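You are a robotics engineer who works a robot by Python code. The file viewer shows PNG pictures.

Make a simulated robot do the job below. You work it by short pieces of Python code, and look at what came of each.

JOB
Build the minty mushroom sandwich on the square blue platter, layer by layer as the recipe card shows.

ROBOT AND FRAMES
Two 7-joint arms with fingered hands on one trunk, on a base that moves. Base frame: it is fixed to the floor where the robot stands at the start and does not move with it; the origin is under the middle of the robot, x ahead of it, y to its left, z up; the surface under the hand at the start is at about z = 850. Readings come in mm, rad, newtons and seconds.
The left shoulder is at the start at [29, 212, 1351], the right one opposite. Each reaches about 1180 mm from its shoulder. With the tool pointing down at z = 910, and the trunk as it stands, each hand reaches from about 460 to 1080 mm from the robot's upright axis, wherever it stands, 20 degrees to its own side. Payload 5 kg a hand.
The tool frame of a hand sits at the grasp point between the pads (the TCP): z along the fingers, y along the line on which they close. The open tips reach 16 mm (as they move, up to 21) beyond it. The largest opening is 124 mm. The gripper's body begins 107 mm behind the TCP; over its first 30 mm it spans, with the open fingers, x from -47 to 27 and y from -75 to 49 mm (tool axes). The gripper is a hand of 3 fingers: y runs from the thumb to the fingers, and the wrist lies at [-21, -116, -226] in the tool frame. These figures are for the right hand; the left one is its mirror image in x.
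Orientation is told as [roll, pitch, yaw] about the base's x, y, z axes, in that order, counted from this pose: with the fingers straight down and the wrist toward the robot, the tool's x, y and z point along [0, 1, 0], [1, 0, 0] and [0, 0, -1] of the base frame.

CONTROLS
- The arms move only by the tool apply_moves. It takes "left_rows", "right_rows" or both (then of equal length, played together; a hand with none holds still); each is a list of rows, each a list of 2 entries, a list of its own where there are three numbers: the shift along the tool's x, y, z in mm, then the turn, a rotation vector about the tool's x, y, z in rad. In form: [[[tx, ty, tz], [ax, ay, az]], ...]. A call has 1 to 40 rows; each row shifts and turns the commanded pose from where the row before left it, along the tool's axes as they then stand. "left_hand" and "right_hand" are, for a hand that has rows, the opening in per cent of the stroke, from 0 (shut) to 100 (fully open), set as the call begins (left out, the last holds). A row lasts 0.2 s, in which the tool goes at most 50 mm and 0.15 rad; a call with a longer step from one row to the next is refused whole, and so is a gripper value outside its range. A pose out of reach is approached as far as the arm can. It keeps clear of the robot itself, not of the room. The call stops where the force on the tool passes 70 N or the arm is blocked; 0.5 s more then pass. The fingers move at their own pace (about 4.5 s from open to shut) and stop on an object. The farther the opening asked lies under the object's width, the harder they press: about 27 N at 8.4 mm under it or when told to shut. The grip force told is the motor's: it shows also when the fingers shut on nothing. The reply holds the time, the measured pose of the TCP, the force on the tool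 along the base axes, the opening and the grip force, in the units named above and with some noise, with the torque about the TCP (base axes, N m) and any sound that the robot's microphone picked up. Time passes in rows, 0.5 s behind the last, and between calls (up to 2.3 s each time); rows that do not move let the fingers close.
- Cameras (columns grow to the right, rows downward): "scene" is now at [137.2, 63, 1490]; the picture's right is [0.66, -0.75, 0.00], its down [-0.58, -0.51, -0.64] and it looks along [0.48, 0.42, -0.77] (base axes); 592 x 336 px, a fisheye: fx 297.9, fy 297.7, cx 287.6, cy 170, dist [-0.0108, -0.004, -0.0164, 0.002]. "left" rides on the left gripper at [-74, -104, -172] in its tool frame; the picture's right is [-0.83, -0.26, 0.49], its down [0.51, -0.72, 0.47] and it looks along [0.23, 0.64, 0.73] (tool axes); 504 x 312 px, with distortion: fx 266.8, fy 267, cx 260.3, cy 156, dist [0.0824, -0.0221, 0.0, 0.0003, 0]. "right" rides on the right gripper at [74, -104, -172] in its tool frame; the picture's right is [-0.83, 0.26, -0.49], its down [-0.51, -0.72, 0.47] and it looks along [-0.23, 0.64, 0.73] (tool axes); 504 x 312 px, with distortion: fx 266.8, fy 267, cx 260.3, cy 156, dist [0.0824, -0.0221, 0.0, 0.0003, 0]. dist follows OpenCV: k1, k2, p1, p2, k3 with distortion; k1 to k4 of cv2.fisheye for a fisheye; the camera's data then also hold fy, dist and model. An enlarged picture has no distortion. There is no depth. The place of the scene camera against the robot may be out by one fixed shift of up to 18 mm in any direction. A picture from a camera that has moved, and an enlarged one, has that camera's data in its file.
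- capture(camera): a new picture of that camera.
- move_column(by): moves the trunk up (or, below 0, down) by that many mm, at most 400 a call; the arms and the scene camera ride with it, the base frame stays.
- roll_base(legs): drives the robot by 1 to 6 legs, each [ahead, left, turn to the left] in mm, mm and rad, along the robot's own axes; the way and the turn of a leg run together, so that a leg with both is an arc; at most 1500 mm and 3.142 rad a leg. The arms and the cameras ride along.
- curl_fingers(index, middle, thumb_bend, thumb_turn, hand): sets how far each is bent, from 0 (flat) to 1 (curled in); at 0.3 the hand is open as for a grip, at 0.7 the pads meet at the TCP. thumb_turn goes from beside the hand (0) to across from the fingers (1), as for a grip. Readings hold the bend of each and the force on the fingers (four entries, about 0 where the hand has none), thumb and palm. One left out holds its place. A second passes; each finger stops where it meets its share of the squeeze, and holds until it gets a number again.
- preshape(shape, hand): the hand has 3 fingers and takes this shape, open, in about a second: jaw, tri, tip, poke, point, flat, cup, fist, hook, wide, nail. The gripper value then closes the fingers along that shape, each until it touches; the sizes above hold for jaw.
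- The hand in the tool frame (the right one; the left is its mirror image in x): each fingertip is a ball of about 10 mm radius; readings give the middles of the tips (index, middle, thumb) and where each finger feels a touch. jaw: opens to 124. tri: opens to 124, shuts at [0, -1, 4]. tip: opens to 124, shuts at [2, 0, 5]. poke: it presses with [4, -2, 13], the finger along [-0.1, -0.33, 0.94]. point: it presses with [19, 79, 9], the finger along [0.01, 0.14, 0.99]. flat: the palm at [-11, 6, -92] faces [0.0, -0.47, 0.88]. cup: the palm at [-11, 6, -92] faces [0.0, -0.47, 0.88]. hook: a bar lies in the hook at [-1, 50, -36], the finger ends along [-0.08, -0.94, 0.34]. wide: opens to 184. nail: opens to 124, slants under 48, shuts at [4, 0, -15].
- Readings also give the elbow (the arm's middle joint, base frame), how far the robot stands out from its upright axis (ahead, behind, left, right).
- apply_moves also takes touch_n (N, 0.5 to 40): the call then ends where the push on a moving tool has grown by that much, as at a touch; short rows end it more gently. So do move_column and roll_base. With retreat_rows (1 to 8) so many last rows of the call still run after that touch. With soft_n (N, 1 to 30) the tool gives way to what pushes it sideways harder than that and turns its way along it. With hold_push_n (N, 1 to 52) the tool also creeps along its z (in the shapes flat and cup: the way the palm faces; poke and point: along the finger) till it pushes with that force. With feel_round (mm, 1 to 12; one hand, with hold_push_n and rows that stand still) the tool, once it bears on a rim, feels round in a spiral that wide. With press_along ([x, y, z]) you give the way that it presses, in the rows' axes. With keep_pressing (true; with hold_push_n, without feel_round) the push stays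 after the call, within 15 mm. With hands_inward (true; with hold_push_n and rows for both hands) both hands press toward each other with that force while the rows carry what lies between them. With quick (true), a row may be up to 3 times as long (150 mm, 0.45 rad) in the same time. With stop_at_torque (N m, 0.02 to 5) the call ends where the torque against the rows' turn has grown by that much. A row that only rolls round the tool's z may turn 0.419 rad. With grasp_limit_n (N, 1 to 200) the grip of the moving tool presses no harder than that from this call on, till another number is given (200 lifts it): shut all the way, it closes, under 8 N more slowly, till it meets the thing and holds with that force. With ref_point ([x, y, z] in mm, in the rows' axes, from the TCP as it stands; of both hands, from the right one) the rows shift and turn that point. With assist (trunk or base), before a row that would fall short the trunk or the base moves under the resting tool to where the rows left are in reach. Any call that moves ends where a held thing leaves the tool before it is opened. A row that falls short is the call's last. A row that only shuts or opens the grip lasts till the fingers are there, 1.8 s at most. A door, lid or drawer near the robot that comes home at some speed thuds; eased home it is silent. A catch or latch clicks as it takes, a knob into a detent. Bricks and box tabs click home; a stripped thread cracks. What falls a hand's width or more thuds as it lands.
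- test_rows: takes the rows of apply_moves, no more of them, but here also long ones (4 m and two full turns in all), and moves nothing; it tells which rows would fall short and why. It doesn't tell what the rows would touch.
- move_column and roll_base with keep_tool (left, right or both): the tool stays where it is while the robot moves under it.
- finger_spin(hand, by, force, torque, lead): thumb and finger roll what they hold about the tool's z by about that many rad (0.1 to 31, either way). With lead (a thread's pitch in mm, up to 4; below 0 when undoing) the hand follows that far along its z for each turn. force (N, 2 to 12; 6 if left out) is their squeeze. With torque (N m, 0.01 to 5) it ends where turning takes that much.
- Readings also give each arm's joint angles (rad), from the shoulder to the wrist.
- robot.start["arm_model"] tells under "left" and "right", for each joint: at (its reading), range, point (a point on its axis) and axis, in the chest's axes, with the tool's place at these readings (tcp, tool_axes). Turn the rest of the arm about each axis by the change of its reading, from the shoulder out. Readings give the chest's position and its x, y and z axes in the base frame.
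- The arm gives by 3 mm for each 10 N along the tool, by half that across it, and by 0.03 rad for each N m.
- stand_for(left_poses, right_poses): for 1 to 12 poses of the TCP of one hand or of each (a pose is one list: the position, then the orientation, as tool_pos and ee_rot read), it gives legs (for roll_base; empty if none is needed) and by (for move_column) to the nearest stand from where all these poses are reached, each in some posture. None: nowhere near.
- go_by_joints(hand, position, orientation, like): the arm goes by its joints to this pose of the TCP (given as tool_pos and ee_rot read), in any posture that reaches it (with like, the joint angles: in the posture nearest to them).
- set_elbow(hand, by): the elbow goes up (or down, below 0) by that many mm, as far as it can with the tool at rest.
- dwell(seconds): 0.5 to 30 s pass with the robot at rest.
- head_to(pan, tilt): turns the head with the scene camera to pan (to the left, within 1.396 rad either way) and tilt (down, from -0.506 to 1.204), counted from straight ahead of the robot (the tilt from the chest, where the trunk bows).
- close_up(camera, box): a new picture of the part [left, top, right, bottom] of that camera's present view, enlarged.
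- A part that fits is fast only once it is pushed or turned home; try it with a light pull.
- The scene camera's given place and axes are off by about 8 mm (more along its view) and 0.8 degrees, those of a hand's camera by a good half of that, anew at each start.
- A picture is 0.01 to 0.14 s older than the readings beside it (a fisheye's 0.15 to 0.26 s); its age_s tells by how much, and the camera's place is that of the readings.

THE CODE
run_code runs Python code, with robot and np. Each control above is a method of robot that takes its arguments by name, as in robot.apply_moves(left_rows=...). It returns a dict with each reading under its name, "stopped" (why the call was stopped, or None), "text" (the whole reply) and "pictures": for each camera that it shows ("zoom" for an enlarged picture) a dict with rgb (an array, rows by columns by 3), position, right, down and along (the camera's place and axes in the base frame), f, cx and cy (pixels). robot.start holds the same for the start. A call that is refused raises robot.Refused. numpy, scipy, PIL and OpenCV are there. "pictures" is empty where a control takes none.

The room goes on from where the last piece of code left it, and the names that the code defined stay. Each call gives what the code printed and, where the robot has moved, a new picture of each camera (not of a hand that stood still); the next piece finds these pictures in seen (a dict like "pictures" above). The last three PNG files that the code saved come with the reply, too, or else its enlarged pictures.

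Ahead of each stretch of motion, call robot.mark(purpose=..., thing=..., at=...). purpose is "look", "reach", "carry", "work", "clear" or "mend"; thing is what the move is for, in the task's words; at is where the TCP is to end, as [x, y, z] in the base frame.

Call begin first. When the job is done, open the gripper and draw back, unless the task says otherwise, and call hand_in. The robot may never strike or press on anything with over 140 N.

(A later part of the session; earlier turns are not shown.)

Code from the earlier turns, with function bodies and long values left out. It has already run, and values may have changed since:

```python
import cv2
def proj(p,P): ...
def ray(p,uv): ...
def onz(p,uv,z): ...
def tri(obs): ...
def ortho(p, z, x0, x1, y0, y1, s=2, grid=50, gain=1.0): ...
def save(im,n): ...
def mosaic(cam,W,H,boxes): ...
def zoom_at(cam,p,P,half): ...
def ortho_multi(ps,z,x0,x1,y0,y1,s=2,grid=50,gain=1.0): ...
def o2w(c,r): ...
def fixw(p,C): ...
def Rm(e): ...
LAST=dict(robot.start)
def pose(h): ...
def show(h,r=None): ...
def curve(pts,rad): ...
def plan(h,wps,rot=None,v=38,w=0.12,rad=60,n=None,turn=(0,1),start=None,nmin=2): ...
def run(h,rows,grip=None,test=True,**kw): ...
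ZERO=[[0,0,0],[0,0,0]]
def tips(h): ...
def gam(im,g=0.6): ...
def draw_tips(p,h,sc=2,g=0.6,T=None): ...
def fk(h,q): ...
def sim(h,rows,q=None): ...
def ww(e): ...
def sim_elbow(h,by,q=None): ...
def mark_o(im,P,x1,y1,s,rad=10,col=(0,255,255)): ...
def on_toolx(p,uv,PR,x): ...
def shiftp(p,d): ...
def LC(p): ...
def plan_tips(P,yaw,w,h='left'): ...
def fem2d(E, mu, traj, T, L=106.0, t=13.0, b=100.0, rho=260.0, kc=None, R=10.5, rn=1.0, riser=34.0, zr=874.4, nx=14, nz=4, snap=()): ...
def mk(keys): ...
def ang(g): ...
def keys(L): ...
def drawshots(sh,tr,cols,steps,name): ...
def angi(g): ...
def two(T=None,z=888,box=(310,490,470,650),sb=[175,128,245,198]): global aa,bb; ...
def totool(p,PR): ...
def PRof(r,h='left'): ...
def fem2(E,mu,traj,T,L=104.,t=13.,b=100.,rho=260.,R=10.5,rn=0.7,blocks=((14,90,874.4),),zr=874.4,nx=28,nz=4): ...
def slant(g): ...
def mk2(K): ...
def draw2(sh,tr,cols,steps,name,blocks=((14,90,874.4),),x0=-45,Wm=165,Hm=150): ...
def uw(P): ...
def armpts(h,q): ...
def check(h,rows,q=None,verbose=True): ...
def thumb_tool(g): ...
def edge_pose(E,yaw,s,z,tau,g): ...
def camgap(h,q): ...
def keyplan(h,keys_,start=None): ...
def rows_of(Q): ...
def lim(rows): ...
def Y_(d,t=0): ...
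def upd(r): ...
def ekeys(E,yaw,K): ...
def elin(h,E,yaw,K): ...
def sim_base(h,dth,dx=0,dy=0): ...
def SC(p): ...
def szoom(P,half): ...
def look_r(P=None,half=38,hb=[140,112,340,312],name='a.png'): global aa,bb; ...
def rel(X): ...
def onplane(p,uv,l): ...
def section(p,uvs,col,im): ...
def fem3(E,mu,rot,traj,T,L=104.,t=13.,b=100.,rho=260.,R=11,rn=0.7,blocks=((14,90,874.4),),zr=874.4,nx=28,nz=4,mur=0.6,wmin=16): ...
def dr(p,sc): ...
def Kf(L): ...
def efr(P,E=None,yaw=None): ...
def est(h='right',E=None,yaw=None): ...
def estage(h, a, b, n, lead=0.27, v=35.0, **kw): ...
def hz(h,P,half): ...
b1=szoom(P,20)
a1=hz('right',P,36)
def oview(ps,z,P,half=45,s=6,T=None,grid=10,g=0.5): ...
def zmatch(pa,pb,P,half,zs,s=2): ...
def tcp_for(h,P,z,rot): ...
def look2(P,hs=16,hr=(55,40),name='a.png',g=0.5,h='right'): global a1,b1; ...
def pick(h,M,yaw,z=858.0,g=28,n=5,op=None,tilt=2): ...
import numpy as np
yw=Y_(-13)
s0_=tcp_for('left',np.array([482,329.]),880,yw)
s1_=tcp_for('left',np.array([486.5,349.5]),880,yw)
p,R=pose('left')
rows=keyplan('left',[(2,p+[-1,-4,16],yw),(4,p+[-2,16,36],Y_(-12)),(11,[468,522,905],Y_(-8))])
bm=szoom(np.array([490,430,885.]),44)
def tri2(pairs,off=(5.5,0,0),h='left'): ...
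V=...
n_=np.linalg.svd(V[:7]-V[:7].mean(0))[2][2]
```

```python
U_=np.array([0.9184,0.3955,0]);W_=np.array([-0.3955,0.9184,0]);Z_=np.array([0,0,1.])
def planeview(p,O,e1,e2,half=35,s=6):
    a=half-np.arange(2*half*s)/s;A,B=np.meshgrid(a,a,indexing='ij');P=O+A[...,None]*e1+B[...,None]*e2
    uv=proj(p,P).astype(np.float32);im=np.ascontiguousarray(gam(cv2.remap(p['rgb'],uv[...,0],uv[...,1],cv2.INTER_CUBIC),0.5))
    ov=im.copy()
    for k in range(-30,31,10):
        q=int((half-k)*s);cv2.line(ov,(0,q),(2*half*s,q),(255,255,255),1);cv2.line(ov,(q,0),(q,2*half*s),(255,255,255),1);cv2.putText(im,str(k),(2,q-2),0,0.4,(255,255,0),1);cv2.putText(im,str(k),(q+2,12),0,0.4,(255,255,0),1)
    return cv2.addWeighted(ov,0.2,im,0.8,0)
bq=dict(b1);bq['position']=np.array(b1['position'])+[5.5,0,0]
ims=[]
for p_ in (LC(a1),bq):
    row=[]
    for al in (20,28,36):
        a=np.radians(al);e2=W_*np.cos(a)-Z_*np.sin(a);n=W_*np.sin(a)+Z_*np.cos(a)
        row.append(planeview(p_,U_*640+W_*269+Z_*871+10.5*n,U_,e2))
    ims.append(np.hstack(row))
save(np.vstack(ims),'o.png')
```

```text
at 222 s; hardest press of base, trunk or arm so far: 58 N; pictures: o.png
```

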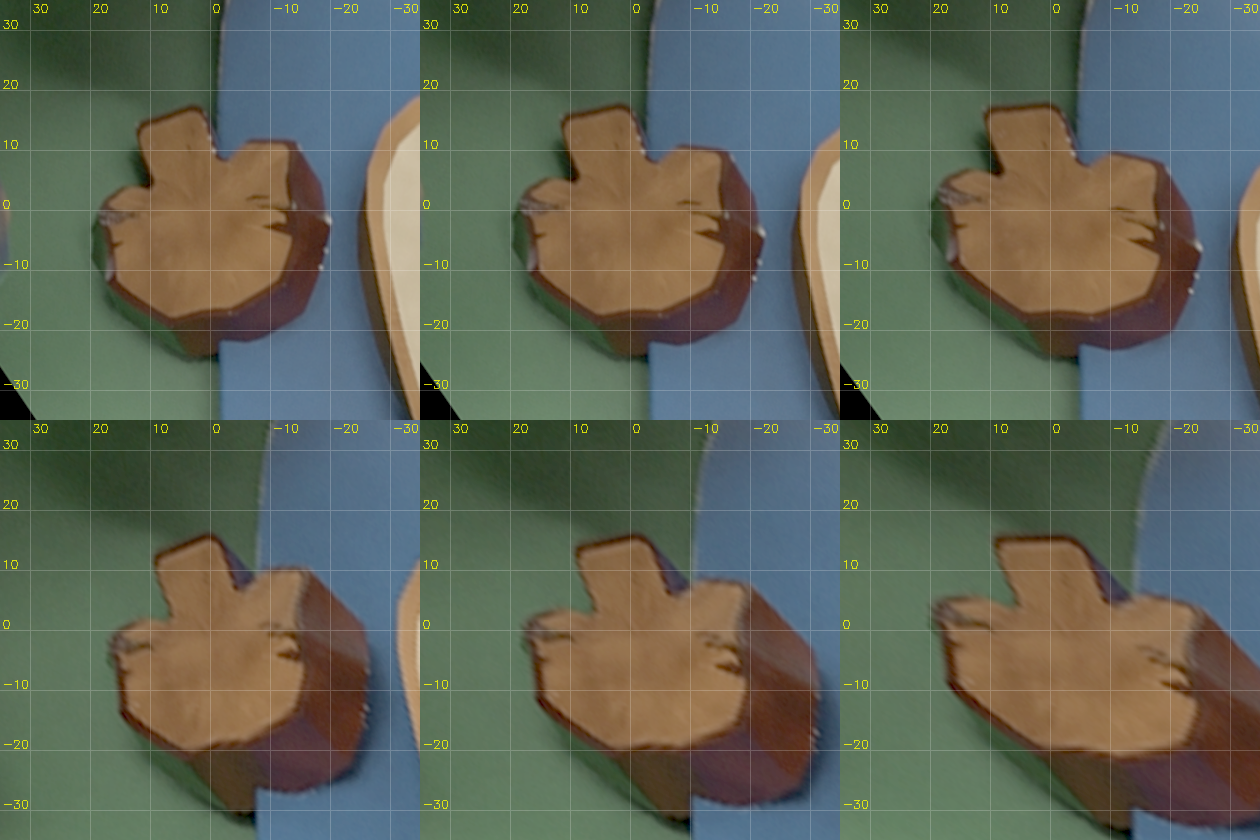

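```python
M1=np.array([477.1,507.6]);yw=Y_(27,1)
tg=tcp_for('left',M1,869,yw)
rows=keyplan('left',[(7,tg+[-1,2,19],yw),(10,tg,yw)]);print(lim(rows));check('left',rows)
r=run('left',rows);print(tips('left').round(1).tolist())
p,R=pose('left');T=tips('left')[[0,2]].mean(0);d=np.r_[M1-T[:2],0]
rows=[[list(R.T@(d+[0,0,-2])),[0,0,0]]]+[[list(R.T@np.array([0,0,-2.5])),[0,0,0]]]*4
r=run('left',rows,touch_n=2,test=False);print(tips('left').round(1).tolist())
look2(np.r_[M1,877],hs=24,hr=(90,62),h='left')
```

```text
(np.float64(7.9), np.float64(0.122))
left 10 rows; max w elbow/fore/mid/wrist [460. 443. 407. 370.] end w [384. 364. 331. 298.] min y [401. 437. 456. 476.] min z [ 914.  952. 1022. 1093.] max u [142. 282. 411. 540.] 
   end q [ 0.36  0.37 -0.07  2.    0.23 -1.43  0.29] max|q6| 1.47 elbow [-39. 401. 914.]
t 224.9 stopped None {'tool_pos': [475.3, 511.2, 869.4], 'ee_rot': [0.002, -0.013, 0.473], 'force': [-0.7, -0.4, 0.1], 'ft_torque': [-0.01, -0.01, 0.01], 'gripper_width': 48.8, 'grasp_force': 0.1, 'shape': 'nail', 'bend': [0.64, 0.93, 0.45, 1.0], 'finger forces': [0.0, 0.1, 0.1, 0.1, 0.1, 0.0], 'fingertips': [[-2.9, 34.5, -13.8], [12.6, -3.9, -57.3], [-3.4, -34.0, -16.4]], 'joint angles': [0.356, 0.372, -0.073, 1.997, 0.232, -1.431, 0.284], 'elbow': [-38.4, 401.6, 913.0]} []
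  elbow w 385
[[507.2, 524.2, 883.6], [465.5, 520.2, 926.7], [446.4, 492.6, 885.3]]
t 226.2 stopped None {'tool_pos': [477.4, 511.3, 858.5], 'ee_rot': [0.002, -0.013, 0.473], 'force': [0.1, 0.8, 1.1], 'ft_torque': [0.01, -0.02, 0.06], 'gripper_width': 48.6, 'grasp_force': 0.0, 'shape': 'nail', 'bend': [0.64, 0.93, 0.45, 1.0], 'finger forces': [1.4, 0.0, 0.0, 0.1, 0.1, 0.0], 'fingertips': [[-2.9, 34.5, -13.8], [12.6, -3.9, -57.3], [-3.4, -34.0, -16.4]], 'touch': [[-7.9, 28.5, -4.1], None, None], 'joint angles': [0.347, 0.368, -0.079, 1.979, 0.225, -1.405, 0.283], 'elbow': [-40.3, 394.7, 910.9]} []
  elbow w 379
[[509.3, 524.3, 872.7], [467.6, 520.3, 915.8], [448.5, 492.7, 874.4]]
at 226 s; hardest press of base, trunk or arm so far: 58 N; pictures: scene, left, a.png
```

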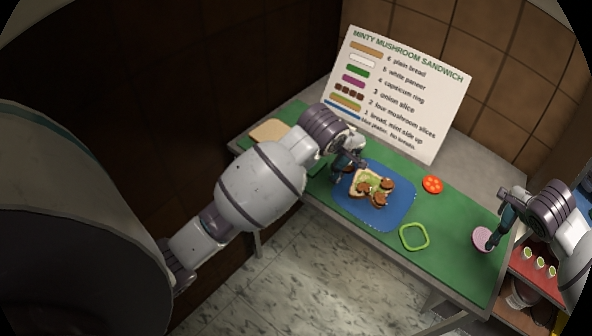

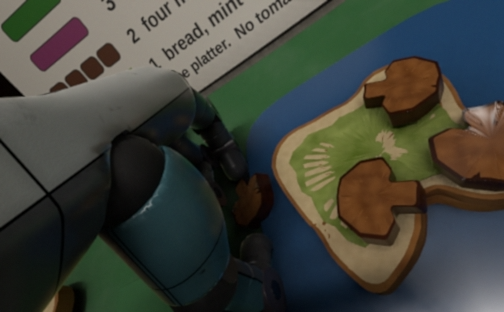

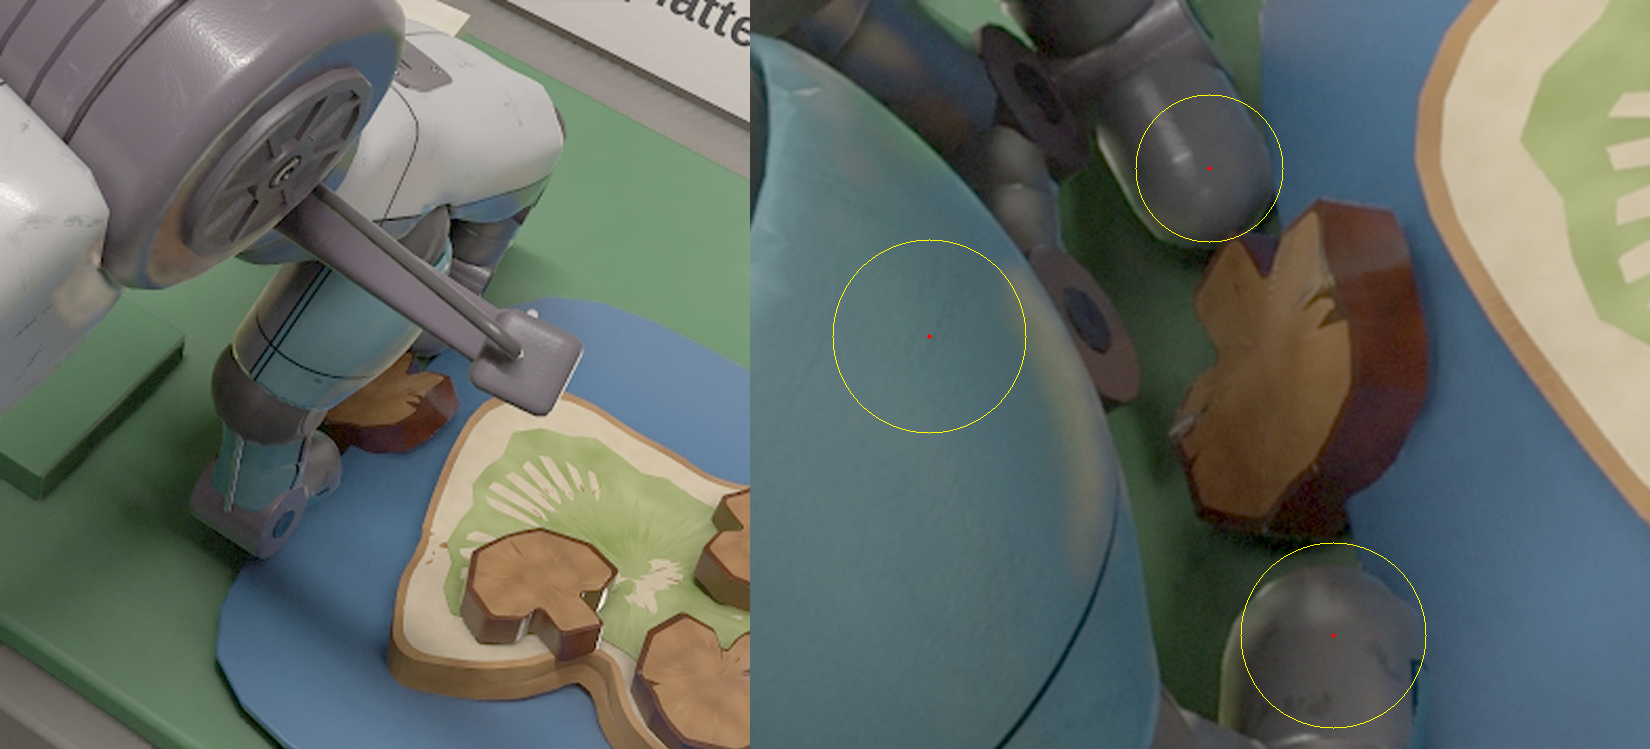

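```python
r=run('left',[ZERO]*2,grip=25/1.24,grasp_limit_n=8,test=False);print(tips('left').round(1).tolist())
look2(np.r_[M1,877],hs=24,hr=(90,62),h='left',name='b.png')
tg=tcp_for('left',np.array([504,449.]),885.5,Y_(-10))
robot.mark(purpose='carry',thing='mushroom slice',at=[float(x) for x in tg])
p,R=pose('left')
rows=keyplan('left',[(3,p+[2,-3,29],Y_(17)),(6,tg+[-7,16,10],Y_(-4)),(9,tg,Y_(-10))]);print(lim(rows));check('left',rows)
r=run('left',rows);print(tips('left').round(1))
look2(pose('left')[0]+[0,-15,10],hs=30,hr=(110,76),h='left')
```

```text
t 228.1 stopped None {'tool_pos': [477.0, 511.4, 858.4], 'ee_rot': [0.002, -0.013, 0.473], 'force': [0.0, 0.3, 0.2], 'mean force': [0.15, 0.31, 1.11], 'ft_torque': [-0.01, -0.02, -0.01], 'gripper_width': 25.9, 'grasp_force': 5.7, 'shape': 'nail', 'bend': [0.72, 0.98, 0.5, 1.0], 'finger forces': [0.1, 0.0, 0.0, 0.0, 0.0, 0.0], 'fingertips': [[-5.9, 21.8, -14.8], [12.9, -4.5, -66.4], [-3.2, -25.5, -17.2]], 'joint angles': [0.347, 0.368, -0.077, 1.981, 0.225, -1.405, 0.283], 'elbow': [-40.3, 394.7, 910.9]} []
  elbow w 379
[[498.9, 516.0, 873.5], [466.4, 520.3, 924.8], [455.6, 496.8, 875.3]]
(np.float64(19.2), np.float64(0.147))
left 9 rows; max w elbow/fore/mid/wrist [428. 399. 356. 317.] end w [427. 396. 348. 300.] min y [405. 441. 460. 480.] min z [ 916.  952. 1022. 1091.] max u [165. 303. 430. 556.] 
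   end q [ 0.47  0.48 -0.18  1.92  0.7  -1.39 -0.2 ] max|q6| 1.43 elbow [-15. 457. 946.]
t 229.3 stopped stopped in row 5 (left hand): the held thing left the tool; the commanded pose is now the measured one {'tool_pos': [483.3, 497.4, 889.9], 'ee_rot': [0.003, -0.004, 0.169], 'force': [-0.1, -0.3, -0.5], 'ft_torque': [0.01, 0.03, 0.0], 'gripper_width': 24.8, 'grasp_force': 0.1, 'shape': 'nail', 'bend': [0.72, 0.93, 0.5, 1.0], 'finger forces': [0.1, 0.1, 0.0, 0.0, 0.1, 0.0], 'fingertips': [[-5.1, 22.4, -13.8], [12.7, -4.8, -57.1], [-2.5, -23.7, -16.3]], 'joint angles': [0.405, 0.457, -0.098, 1.981, 0.49, -1.414, 0.061], 'elbow': [-34.9, 437.8, 935.6]} []
  elbow w 417
[[506.2 496.1 903.8]
 [476.2 508.9 947. ]
 [460.3 490.9 906.1]]
at 229 s; hardest press of base, trunk or arm so far: 58 N; pictures: scene, left, b.png, a.png
```

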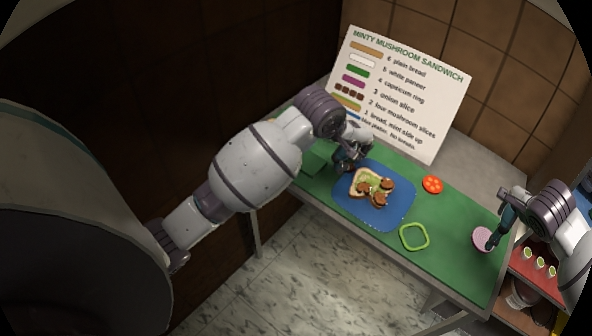

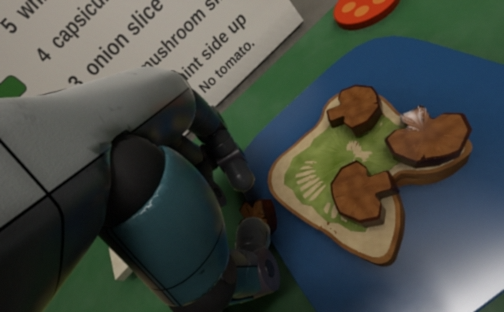

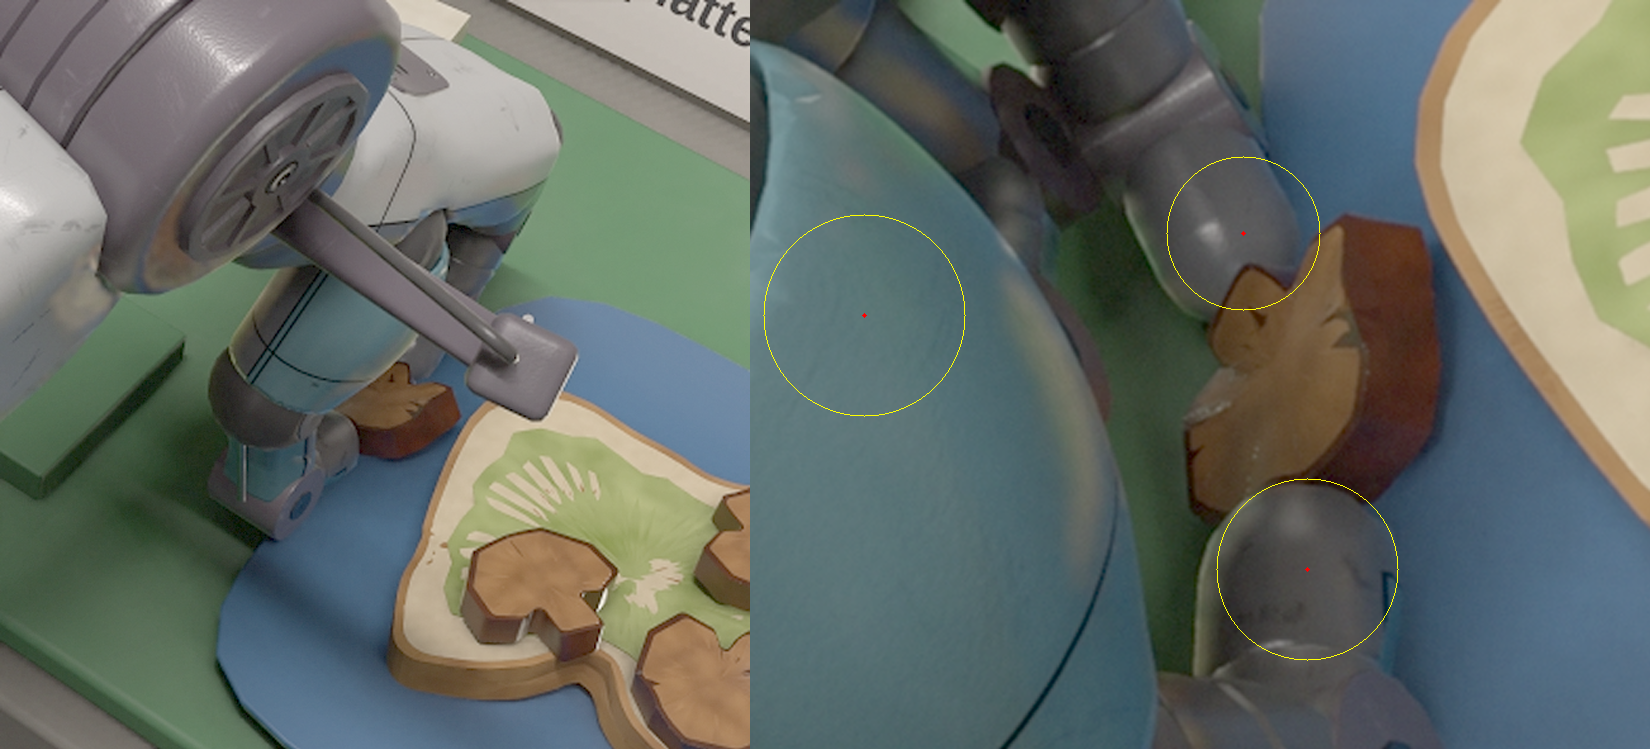

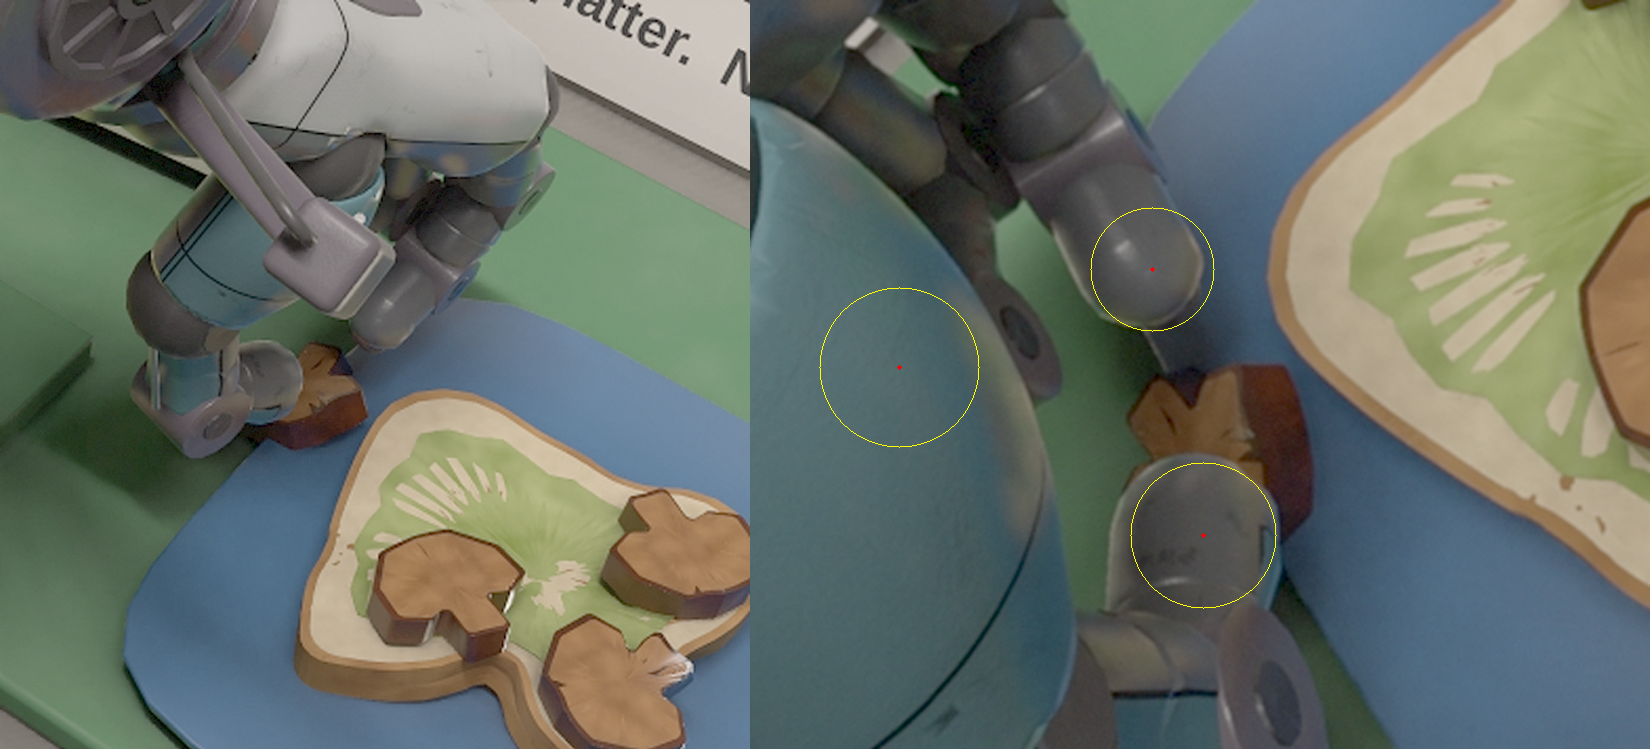

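```python
bq=dict(b1);bq['position']=np.array(b1['position'])+[5.5,0,0]
ims=[]
for p_ in (LC(a1),bq):
    row=[]
    for al in (18,24,30):
        a=np.radians(al);e2=W_*np.cos(a)-Z_*np.sin(a);n=W_*np.sin(a)+Z_*np.cos(a)
        row.append(planeview(p_,U_*640+W_*269+Z_*871+10.5*n,U_,e2))
    ims.append(np.hstack(row))
save(np.vstack(ims),'o.png')
print(Rm([np.radians(-22),0,np.radians(30)]).round(2))
```

```text
[[-0.46  0.87  0.19]
 [ 0.8   0.5  -0.32]
 [-0.37  0.   -0.93]]
at 229 s; hardest press of base, trunk or arm so far: 58 N; pictures: o.png
```

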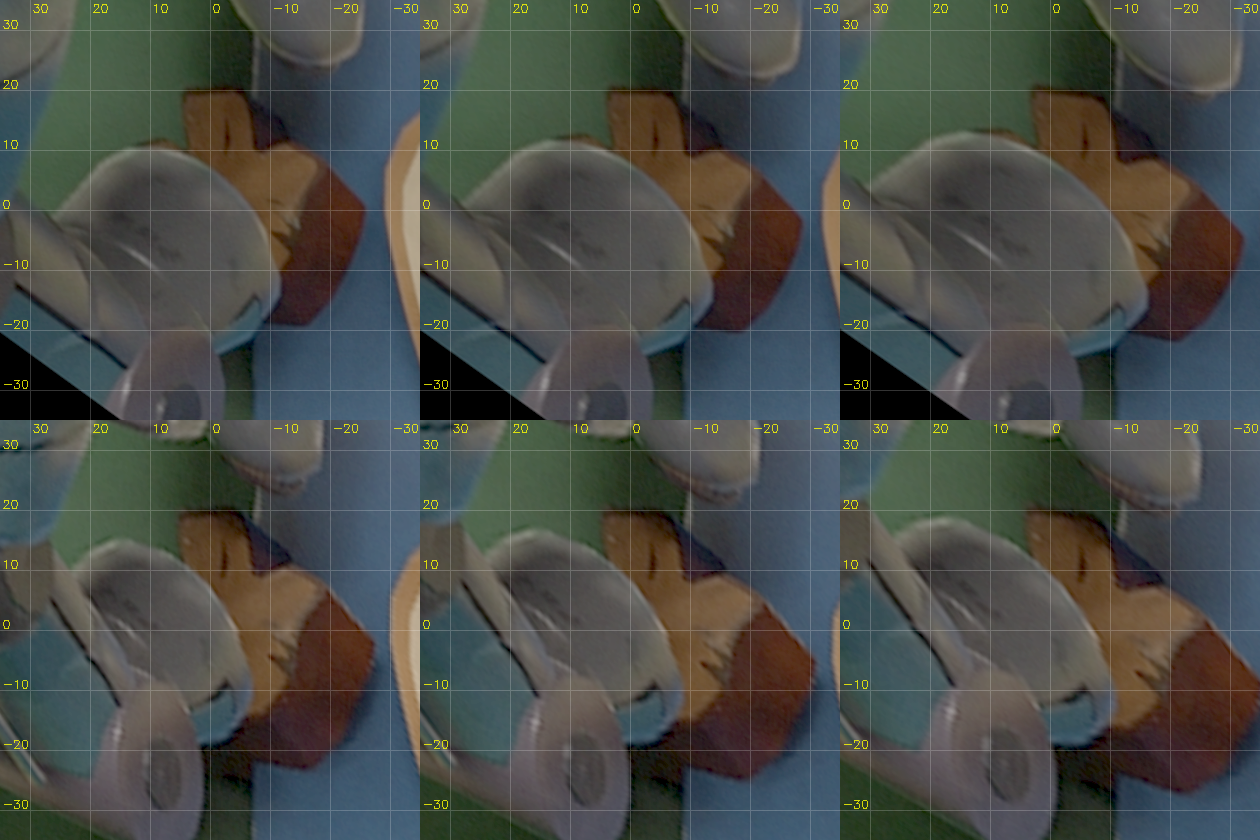

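```python
def tcp3(h,P,rot):
    ft=np.array(LAST[h+'_fingertips']);return np.array(P)-Rm(rot)@((ft[0]+ft[2])/2)
rot1=[np.radians(-22),np.radians(-2),np.radians(18)];Pm=U_*642+W_*272.4+Z_*879.6
tg=tcp3('left',Pm,rot1);zt=Rm(rot1)[:,2]
robot.mark(purpose='mend',thing='mushroom slice',at=[float(x) for x in tg])
rows=keyplan('left',[(5,tg-22*zt,rot1),(8,tg-5*zt,rot1)]);print(lim(rows));check('left',rows)
r=run('left',rows,grip=48/1.24,grasp_limit_n=10);print(tips('left').round(1).tolist())
p,R=pose('left');d=R.T@(Pm-tips('left')[[0,2]].mean(0));print(d)
r=run('left',[[[d[0],d[1],d[2]/3],[0,0,0]]]+[[[0,0,d[2]/3],[0,0,0]]]*2,touch_n=2,test=False);print(tips('left').round(1).tolist(),R.T@(Pm-tips('left')[[0,2]].mean(0)))
look2(Pm,hs=24,hr=(90,62),h='left')
```

```text
(np.float64(7.4), np.float64(0.114))
left 8 rows; max w elbow/fore/mid/wrist [417. 406. 402. 397.] end w [390. 400. 395. 391.] min y [403. 468. 493. 512.] min z [ 915.  943. 1004. 1066.] max u [137. 276. 404. 533.] 
   end q [ 0.34  0.37  0.1   1.87  0.75 -1.31  0.1 ] max|q6| 1.41 elbow [-49. 403. 915.]
t 231.1 stopped None {'tool_pos': [483.1, 504.5, 868.4], 'ee_rot': [-0.381, -0.033, 0.311], 'force': [0.2, 0.8, 0.7], 'ft_torque': [0.0, -0.04, -0.05], 'gripper_width': 48.2, 'grasp_force': 0.1, 'shape': 'nail', 'bend': [0.64, 0.93, 0.44, 1.0], 'finger forces': [0.1, 0.0, 0.0, 0.1, 0.0, 0.0], 'fingertips': [[-4.6, 33.8, -13.7], [12.7, -4.8, -57.1], [-2.6, -35.2, -16.3]], 'joint angles': [0.337, 0.382, 0.093, 1.873, 0.75, -1.304, 0.101], 'elbow': [-51.9, 406.0, 917.5]} []
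  elbow w 394
[[514.6, 515.5, 883.9], [466.9, 534.0, 916.5], [448.0, 497.0, 883.3]]
[-0.6  -0.22  4.58]
t 232.2 stopped None {'tool_pos': [484.9, 502.1, 864.0], 'ee_rot': [-0.381, -0.033, 0.311], 'force': [0.3, 0.3, 0.2], 'ft_torque': [0.04, -0.04, 0.0], 'gripper_width': 47.4, 'grasp_force': 0.0, 'shape': 'nail', 'bend': [0.64, 0.93, 0.44, 1.0], 'finger forces': [0.3, 0.0, 0.0, 0.1, 0.0, 0.0], 'fingertips': [[-4.8, 32.7, -13.1], [12.7, -4.8, -57.1], [-2.6, -35.2, -16.3]], 'joint angles': [0.333, 0.377, 0.087, 1.871, 0.745, -1.297, 0.099], 'elbow': [-50.1, 405.0, 914.9]} []
  elbow w 392
[[515.4, 512.4, 879.0], [468.7, 531.6, 912.1], [449.8, 494.6, 878.9]] [ 0.49 -0.5  -0.89]
at 232 s; hardest press of base, trunk or arm so far: 58 N; pictures: scene, left, a.png
```

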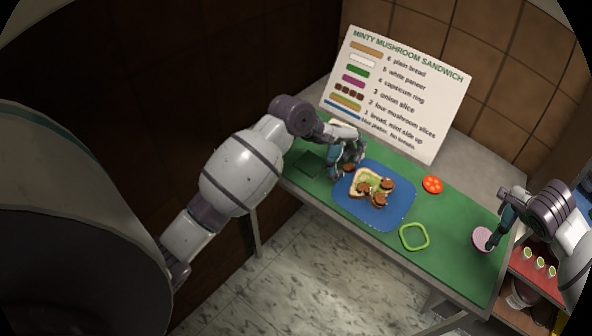

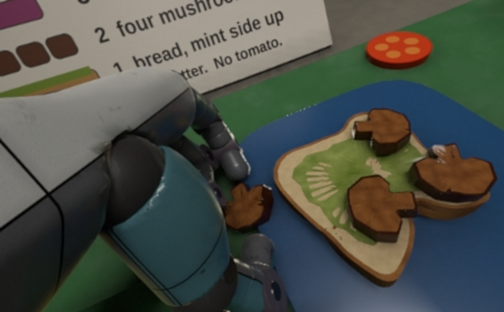

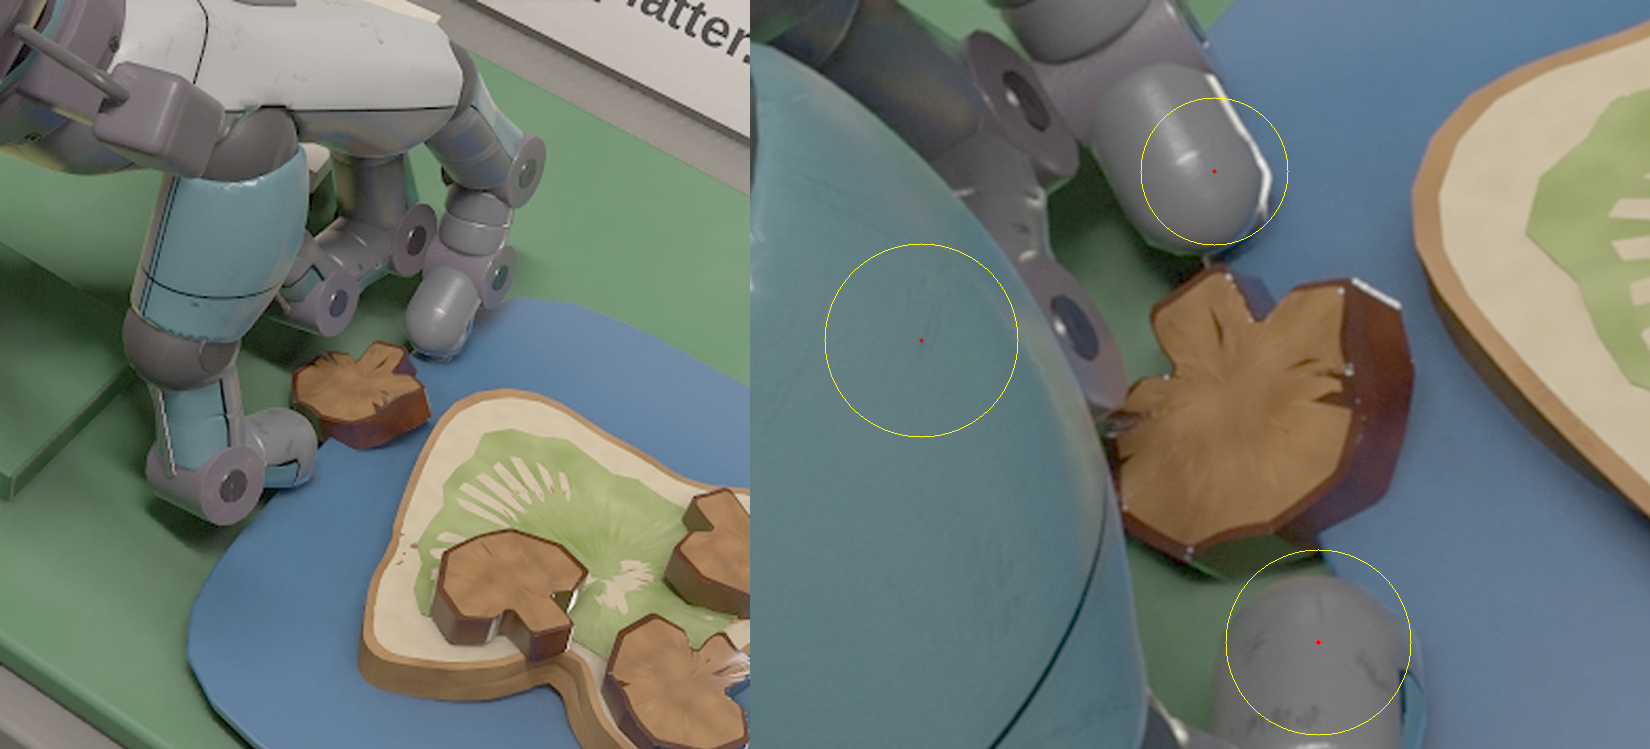

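```python
r=run('left',[[[4,0,0],[0,0,0]]],test=False);print(tips('left').round(1).tolist())
r=run('left',[ZERO]*3,grip=19/1.24,grasp_limit_n=10,test=False);print(tips('left').round(1).tolist())
look2(Pm,hs=24,hr=(90,62),h='left')
```

```text
t 232.8 stopped None {'tool_pos': [484.5, 505.9, 862.9], 'ee_rot': [-0.381, -0.033, 0.311], 'force': [0.1, -0.6, -0.4], 'ft_torque': [0.01, 0.0, -0.02], 'gripper_width': 48.3, 'grasp_force': 0.1, 'shape': 'nail', 'bend': [0.63, 0.93, 0.44, 1.0], 'finger forces': [0.0, 0.0, 0.0, 0.0, 0.0, 0.0], 'fingertips': [[-3.1, 34.3, -14.6], [12.7, -4.8, -57.1], [-2.6, -35.2, -16.3]], 'joint angles': [0.332, 0.38, 0.091, 1.866, 0.752, -1.293, 0.094], 'elbow': [-50.8, 404.3, 917.1]} []
  elbow w 392
[[515.9, 518.7, 878.7], [468.3, 535.4, 911.0], [449.4, 498.4, 877.8]]
t 234.7 stopped None {'tool_pos': [482.5, 505.7, 864.9], 'ee_rot': [-0.381, -0.033, 0.311], 'force': [-0.9, 2.0, 3.8], 'mean force': [-0.18, 0.46, 1.22], 'ft_torque': [-0.04, -0.02, 0.03], 'gripper_width': 18.3, 'grasp_force': 4.3, 'shape': 'nail', 'bend': [0.73, 1.0, 0.5, 1.0], 'finger forces': [0.1, 0.1, 0.0, 0.0, 0.0, 0.1], 'fingertips': [[-5.1, 17.1, -15.1], [12.5, -4.3, -69.9], [-2.4, -22.9, -17.0]], 'joint angles': [0.333, 0.382, 0.093, 1.866, 0.752, -1.297, 0.094], 'elbow': [-52.4, 402.6, 917.3]} []
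  elbow w 391
[[498.0, 511.6, 881.4], [465.0, 539.6, 925.0], [458.9, 502.4, 880.8]]
at 235 s; hardest press of base, trunk or arm so far: 58 N; pictures: scene, left, a.png
```

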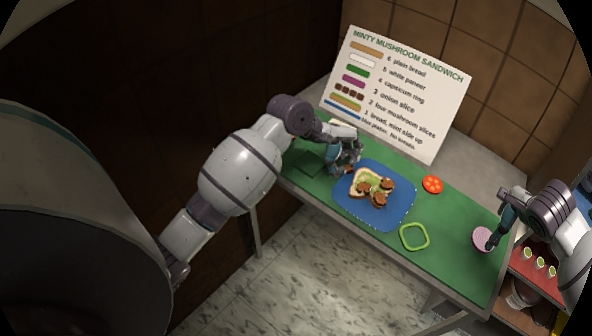

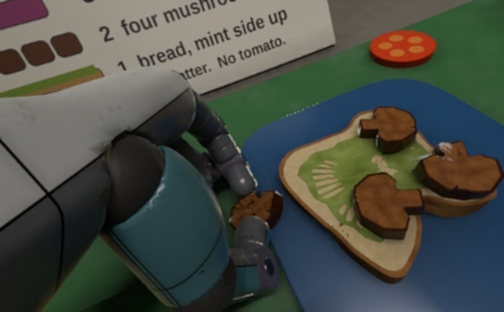

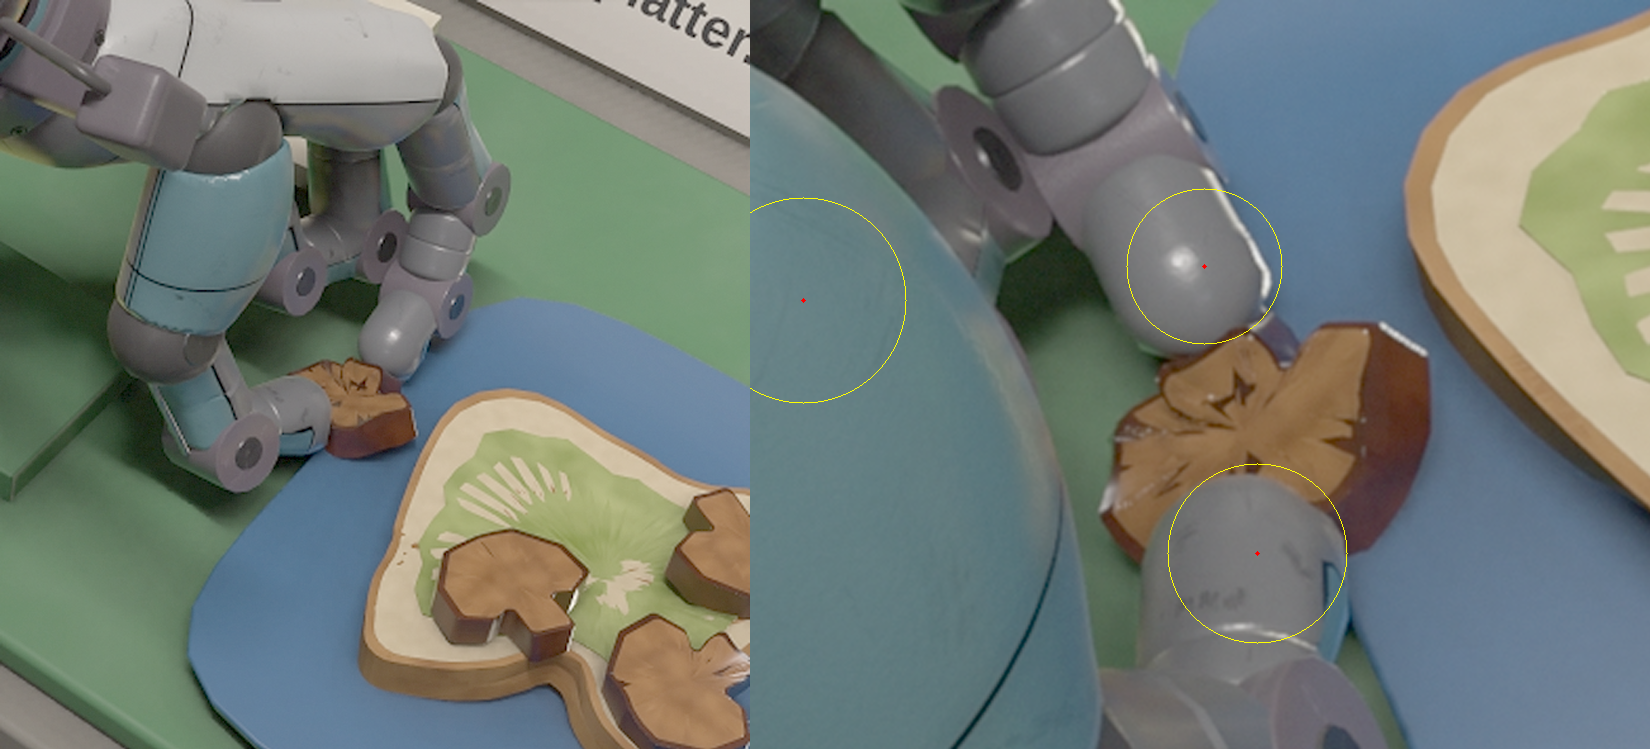

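```python
tg=tcp_for('left',np.array([504,445.]),885,Y_(-10))
robot.mark(purpose='carry',thing='mushroom slice',at=[float(x) for x in tg])
p,R=pose('left')
rows=keyplan('left',[(3,p+[2,-6,26],np.radians([-13,-1,9])),(6,tg+[-5,11,8],np.radians([-3,0,-6])),(8,tg,Y_(-10))]);print(lim(rows));check('left',rows)
r=run('left',rows);print(tips('left').round(1))
look2(pose('left')[0]+[0,-15,10],hs=30,hr=(110,76),h='left')
```

```text
(np.float64(18.7), np.float64(0.119))
left 8 rows; max w elbow/fore/mid/wrist [426. 413. 397. 388.] end w [426. 394. 345. 297.] min y [414. 475. 486. 490.] min z [ 920.  949. 1012. 1074.] max u [166. 304. 430. 556.] 
   end q [ 0.47  0.48 -0.19  1.92  0.69 -1.39 -0.19] max|q6| 1.41 elbow [-14. 457. 945.]
t 235.8 stopped stopped in row 4 (left hand): the held thing left the tool; the commanded pose is now the measured one {'tool_pos': [487.5, 492.2, 889.3], 'ee_rot': [-0.196, -0.017, 0.112], 'force': [-0.5, 0.0, -0.8], 'ft_torque': [-0.01, 0.05, 0.01], 'gripper_width': 18.1, 'grasp_force': 0.1, 'shape': 'nail', 'bend': [0.72, 0.94, 0.5, 1.0], 'finger forces': [0.1, 0.0, 0.0, 0.0, 0.0, 0.1], 'fingertips': [[-5.1, 20.8, -13.9], [13.0, -4.5, -58.5], [-2.6, -20.2, -15.6]], 'joint angles': [0.408, 0.447, -0.016, 1.904, 0.726, -1.386, -0.01], 'elbow': [-33.5, 439.8, 932.2]} []
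  elbow w 418
[[508.2 492.2 904.3]
 [479.4 515.6 944.1]
 [467.1 490.4 904.8]]
at 236 s; hardest press of base, trunk or arm so far: 58 N; pictures: scene, left, a.png
```

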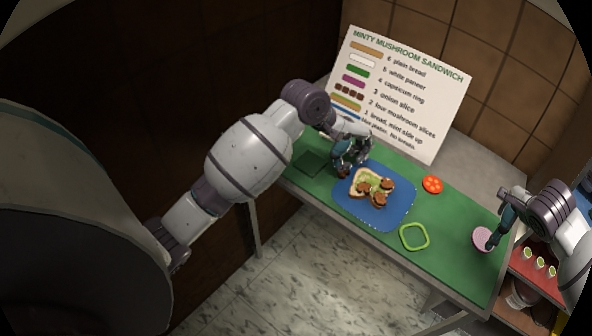

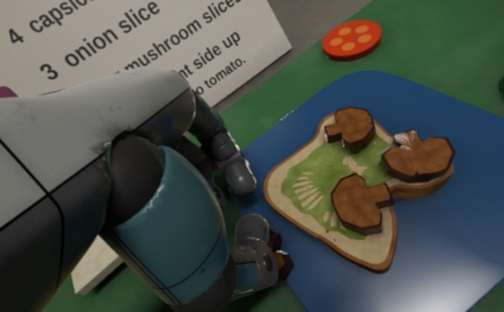

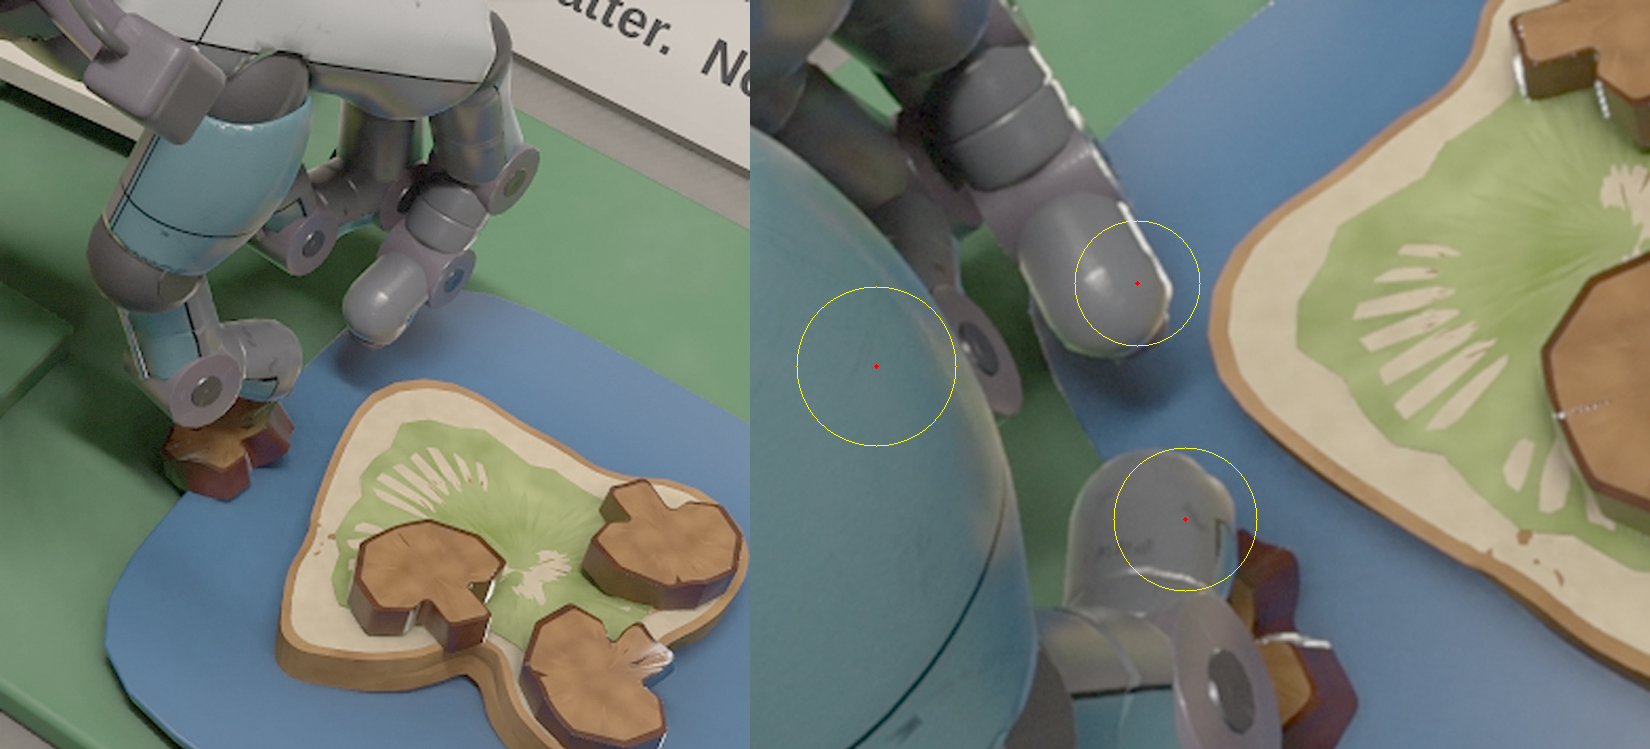

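```python
bq=dict(b1);bq['position']=np.array(b1['position'])+[5.5,0,0]
ims=[]
for p_ in (LC(a1),bq):
    row=[]
    for al in (12,22,30):
        a=np.radians(al);e2=W_*np.cos(a)-Z_*np.sin(a);n=W_*np.sin(a)+Z_*np.cos(a)
        row.append(planeview(p_,U_*615+W_*269+Z_*871+10.5*n,U_,e2))
    ims.append(np.hstack(row))
save(np.vstack(ims),'o.png')
```

```text
at 236 s; hardest press of base, trunk or arm so far: 58 N; pictures: o.png
```

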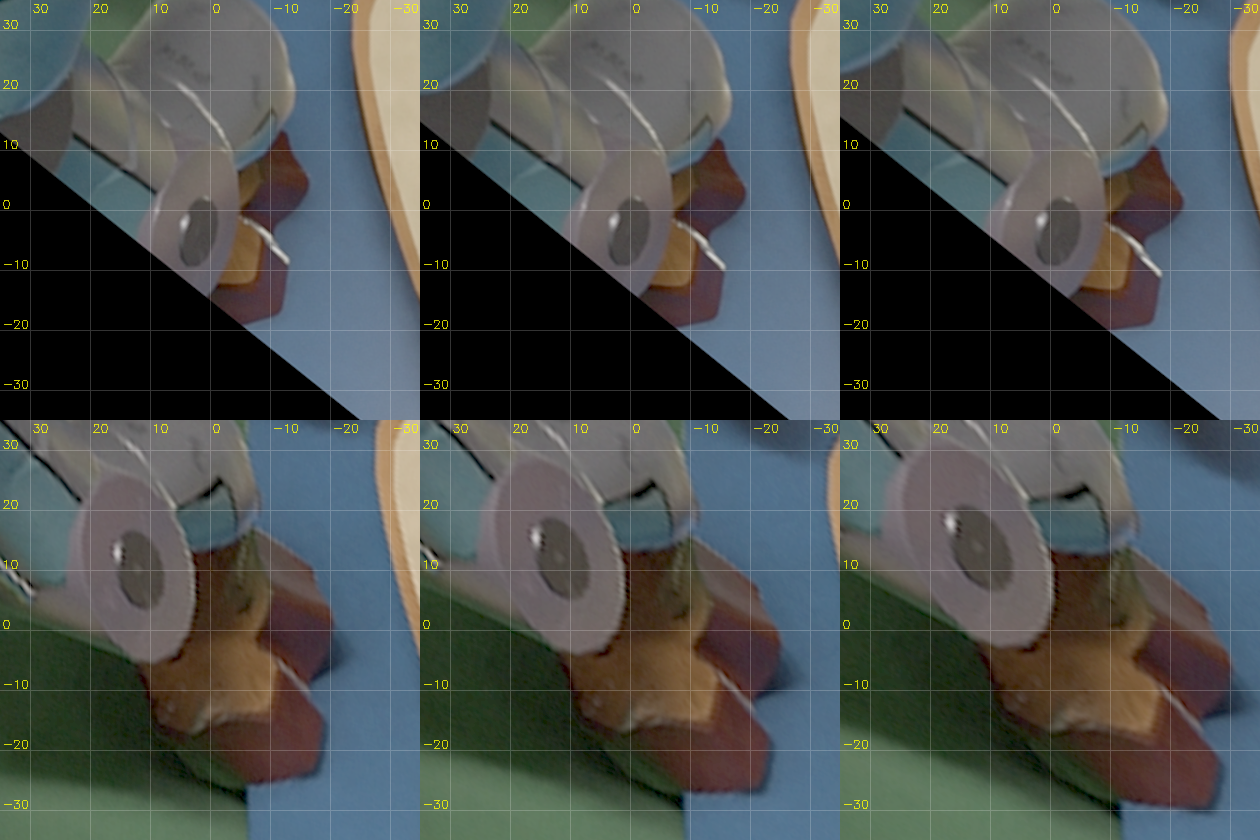

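```python
rot1=np.radians([-14,-2,21]);Pm=U_*616+W_*275.5+Z_*875.5
tg=tcp3('left',Pm,rot1);zt=Rm(rot1)[:,2]
robot.mark(purpose='mend',thing='mushroom slice',at=[float(x) for x in tg])
rows=keyplan('left',[(4,tg-30*zt,rot1),(6,tg-20*zt,rot1)]);print(lim(rows));check('left',rows)
r=run('left',rows,grip=49/1.24,grasp_limit_n=10);print(tips('left').round(1).tolist())
look2(Pm,hs=24,hr=(90,62),h='left')
def pv(u0):
    bq=dict(b1);bq['position']=np.array(b1['position'])+[5.5,0,0];ims=[]
    for p_ in (LC(a1),bq):
        row=[]
        for al in (12,22,30):
            a=np.radians(al);e2=W_*np.cos(a)-Z_*np.sin(a);n=W_*np.sin(a)+Z_*np.cos(a)
            row.append(planeview(p_,U_*u0+W_*269+Z_*871+10.5*n,U_,e2))
        ims.append(np.hstack(row))
    save(np.vstack(ims),'o.png')
pv(615)
```

```text
(np.float64(12.1), np.float64(0.087))
left 6 rows; max w elbow/fore/mid/wrist [415. 408. 386. 368.] end w [398. 396. 381. 365.] min y [401. 455. 492. 530.] min z [ 914.  951. 1020. 1089.] max u [131. 272. 404. 535.] 
   end q [ 0.28  0.39  0.08  2.    0.58 -1.35  0.18] max|q6| 1.38 elbow [-73. 401. 914.]
t 237.5 stopped None {'tool_pos': [456.1, 504.0, 880.8], 'ee_rot': [-0.242, -0.04, 0.365], 'force': [-0.4, 0.4, 0.0], 'ft_torque': [0.03, -0.03, -0.02], 'gripper_width': 49.4, 'grasp_force': 0.0, 'shape': 'nail', 'bend': [0.63, 0.93, 0.44, 1.0], 'finger forces': [0.0, 0.0, 0.1, 0.1, 0.0, 0.0], 'fingertips': [[-3.6, 34.8, -13.3], [12.9, -4.3, -57.2], [-2.9, -35.1, -15.8]], 'joint angles': [0.283, 0.398, 0.073, 2.005, 0.586, -1.34, 0.182], 'elbow': [-71.0, 400.5, 915.8]} []
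  elbow w 396
[[488.2, 515.9, 896.0], [440.8, 526.2, 933.0], [422.4, 492.2, 895.4]]
at 237 s; hardest press of base, trunk or arm so far: 58 N; pictures: scene, left, a.png, o.png
```

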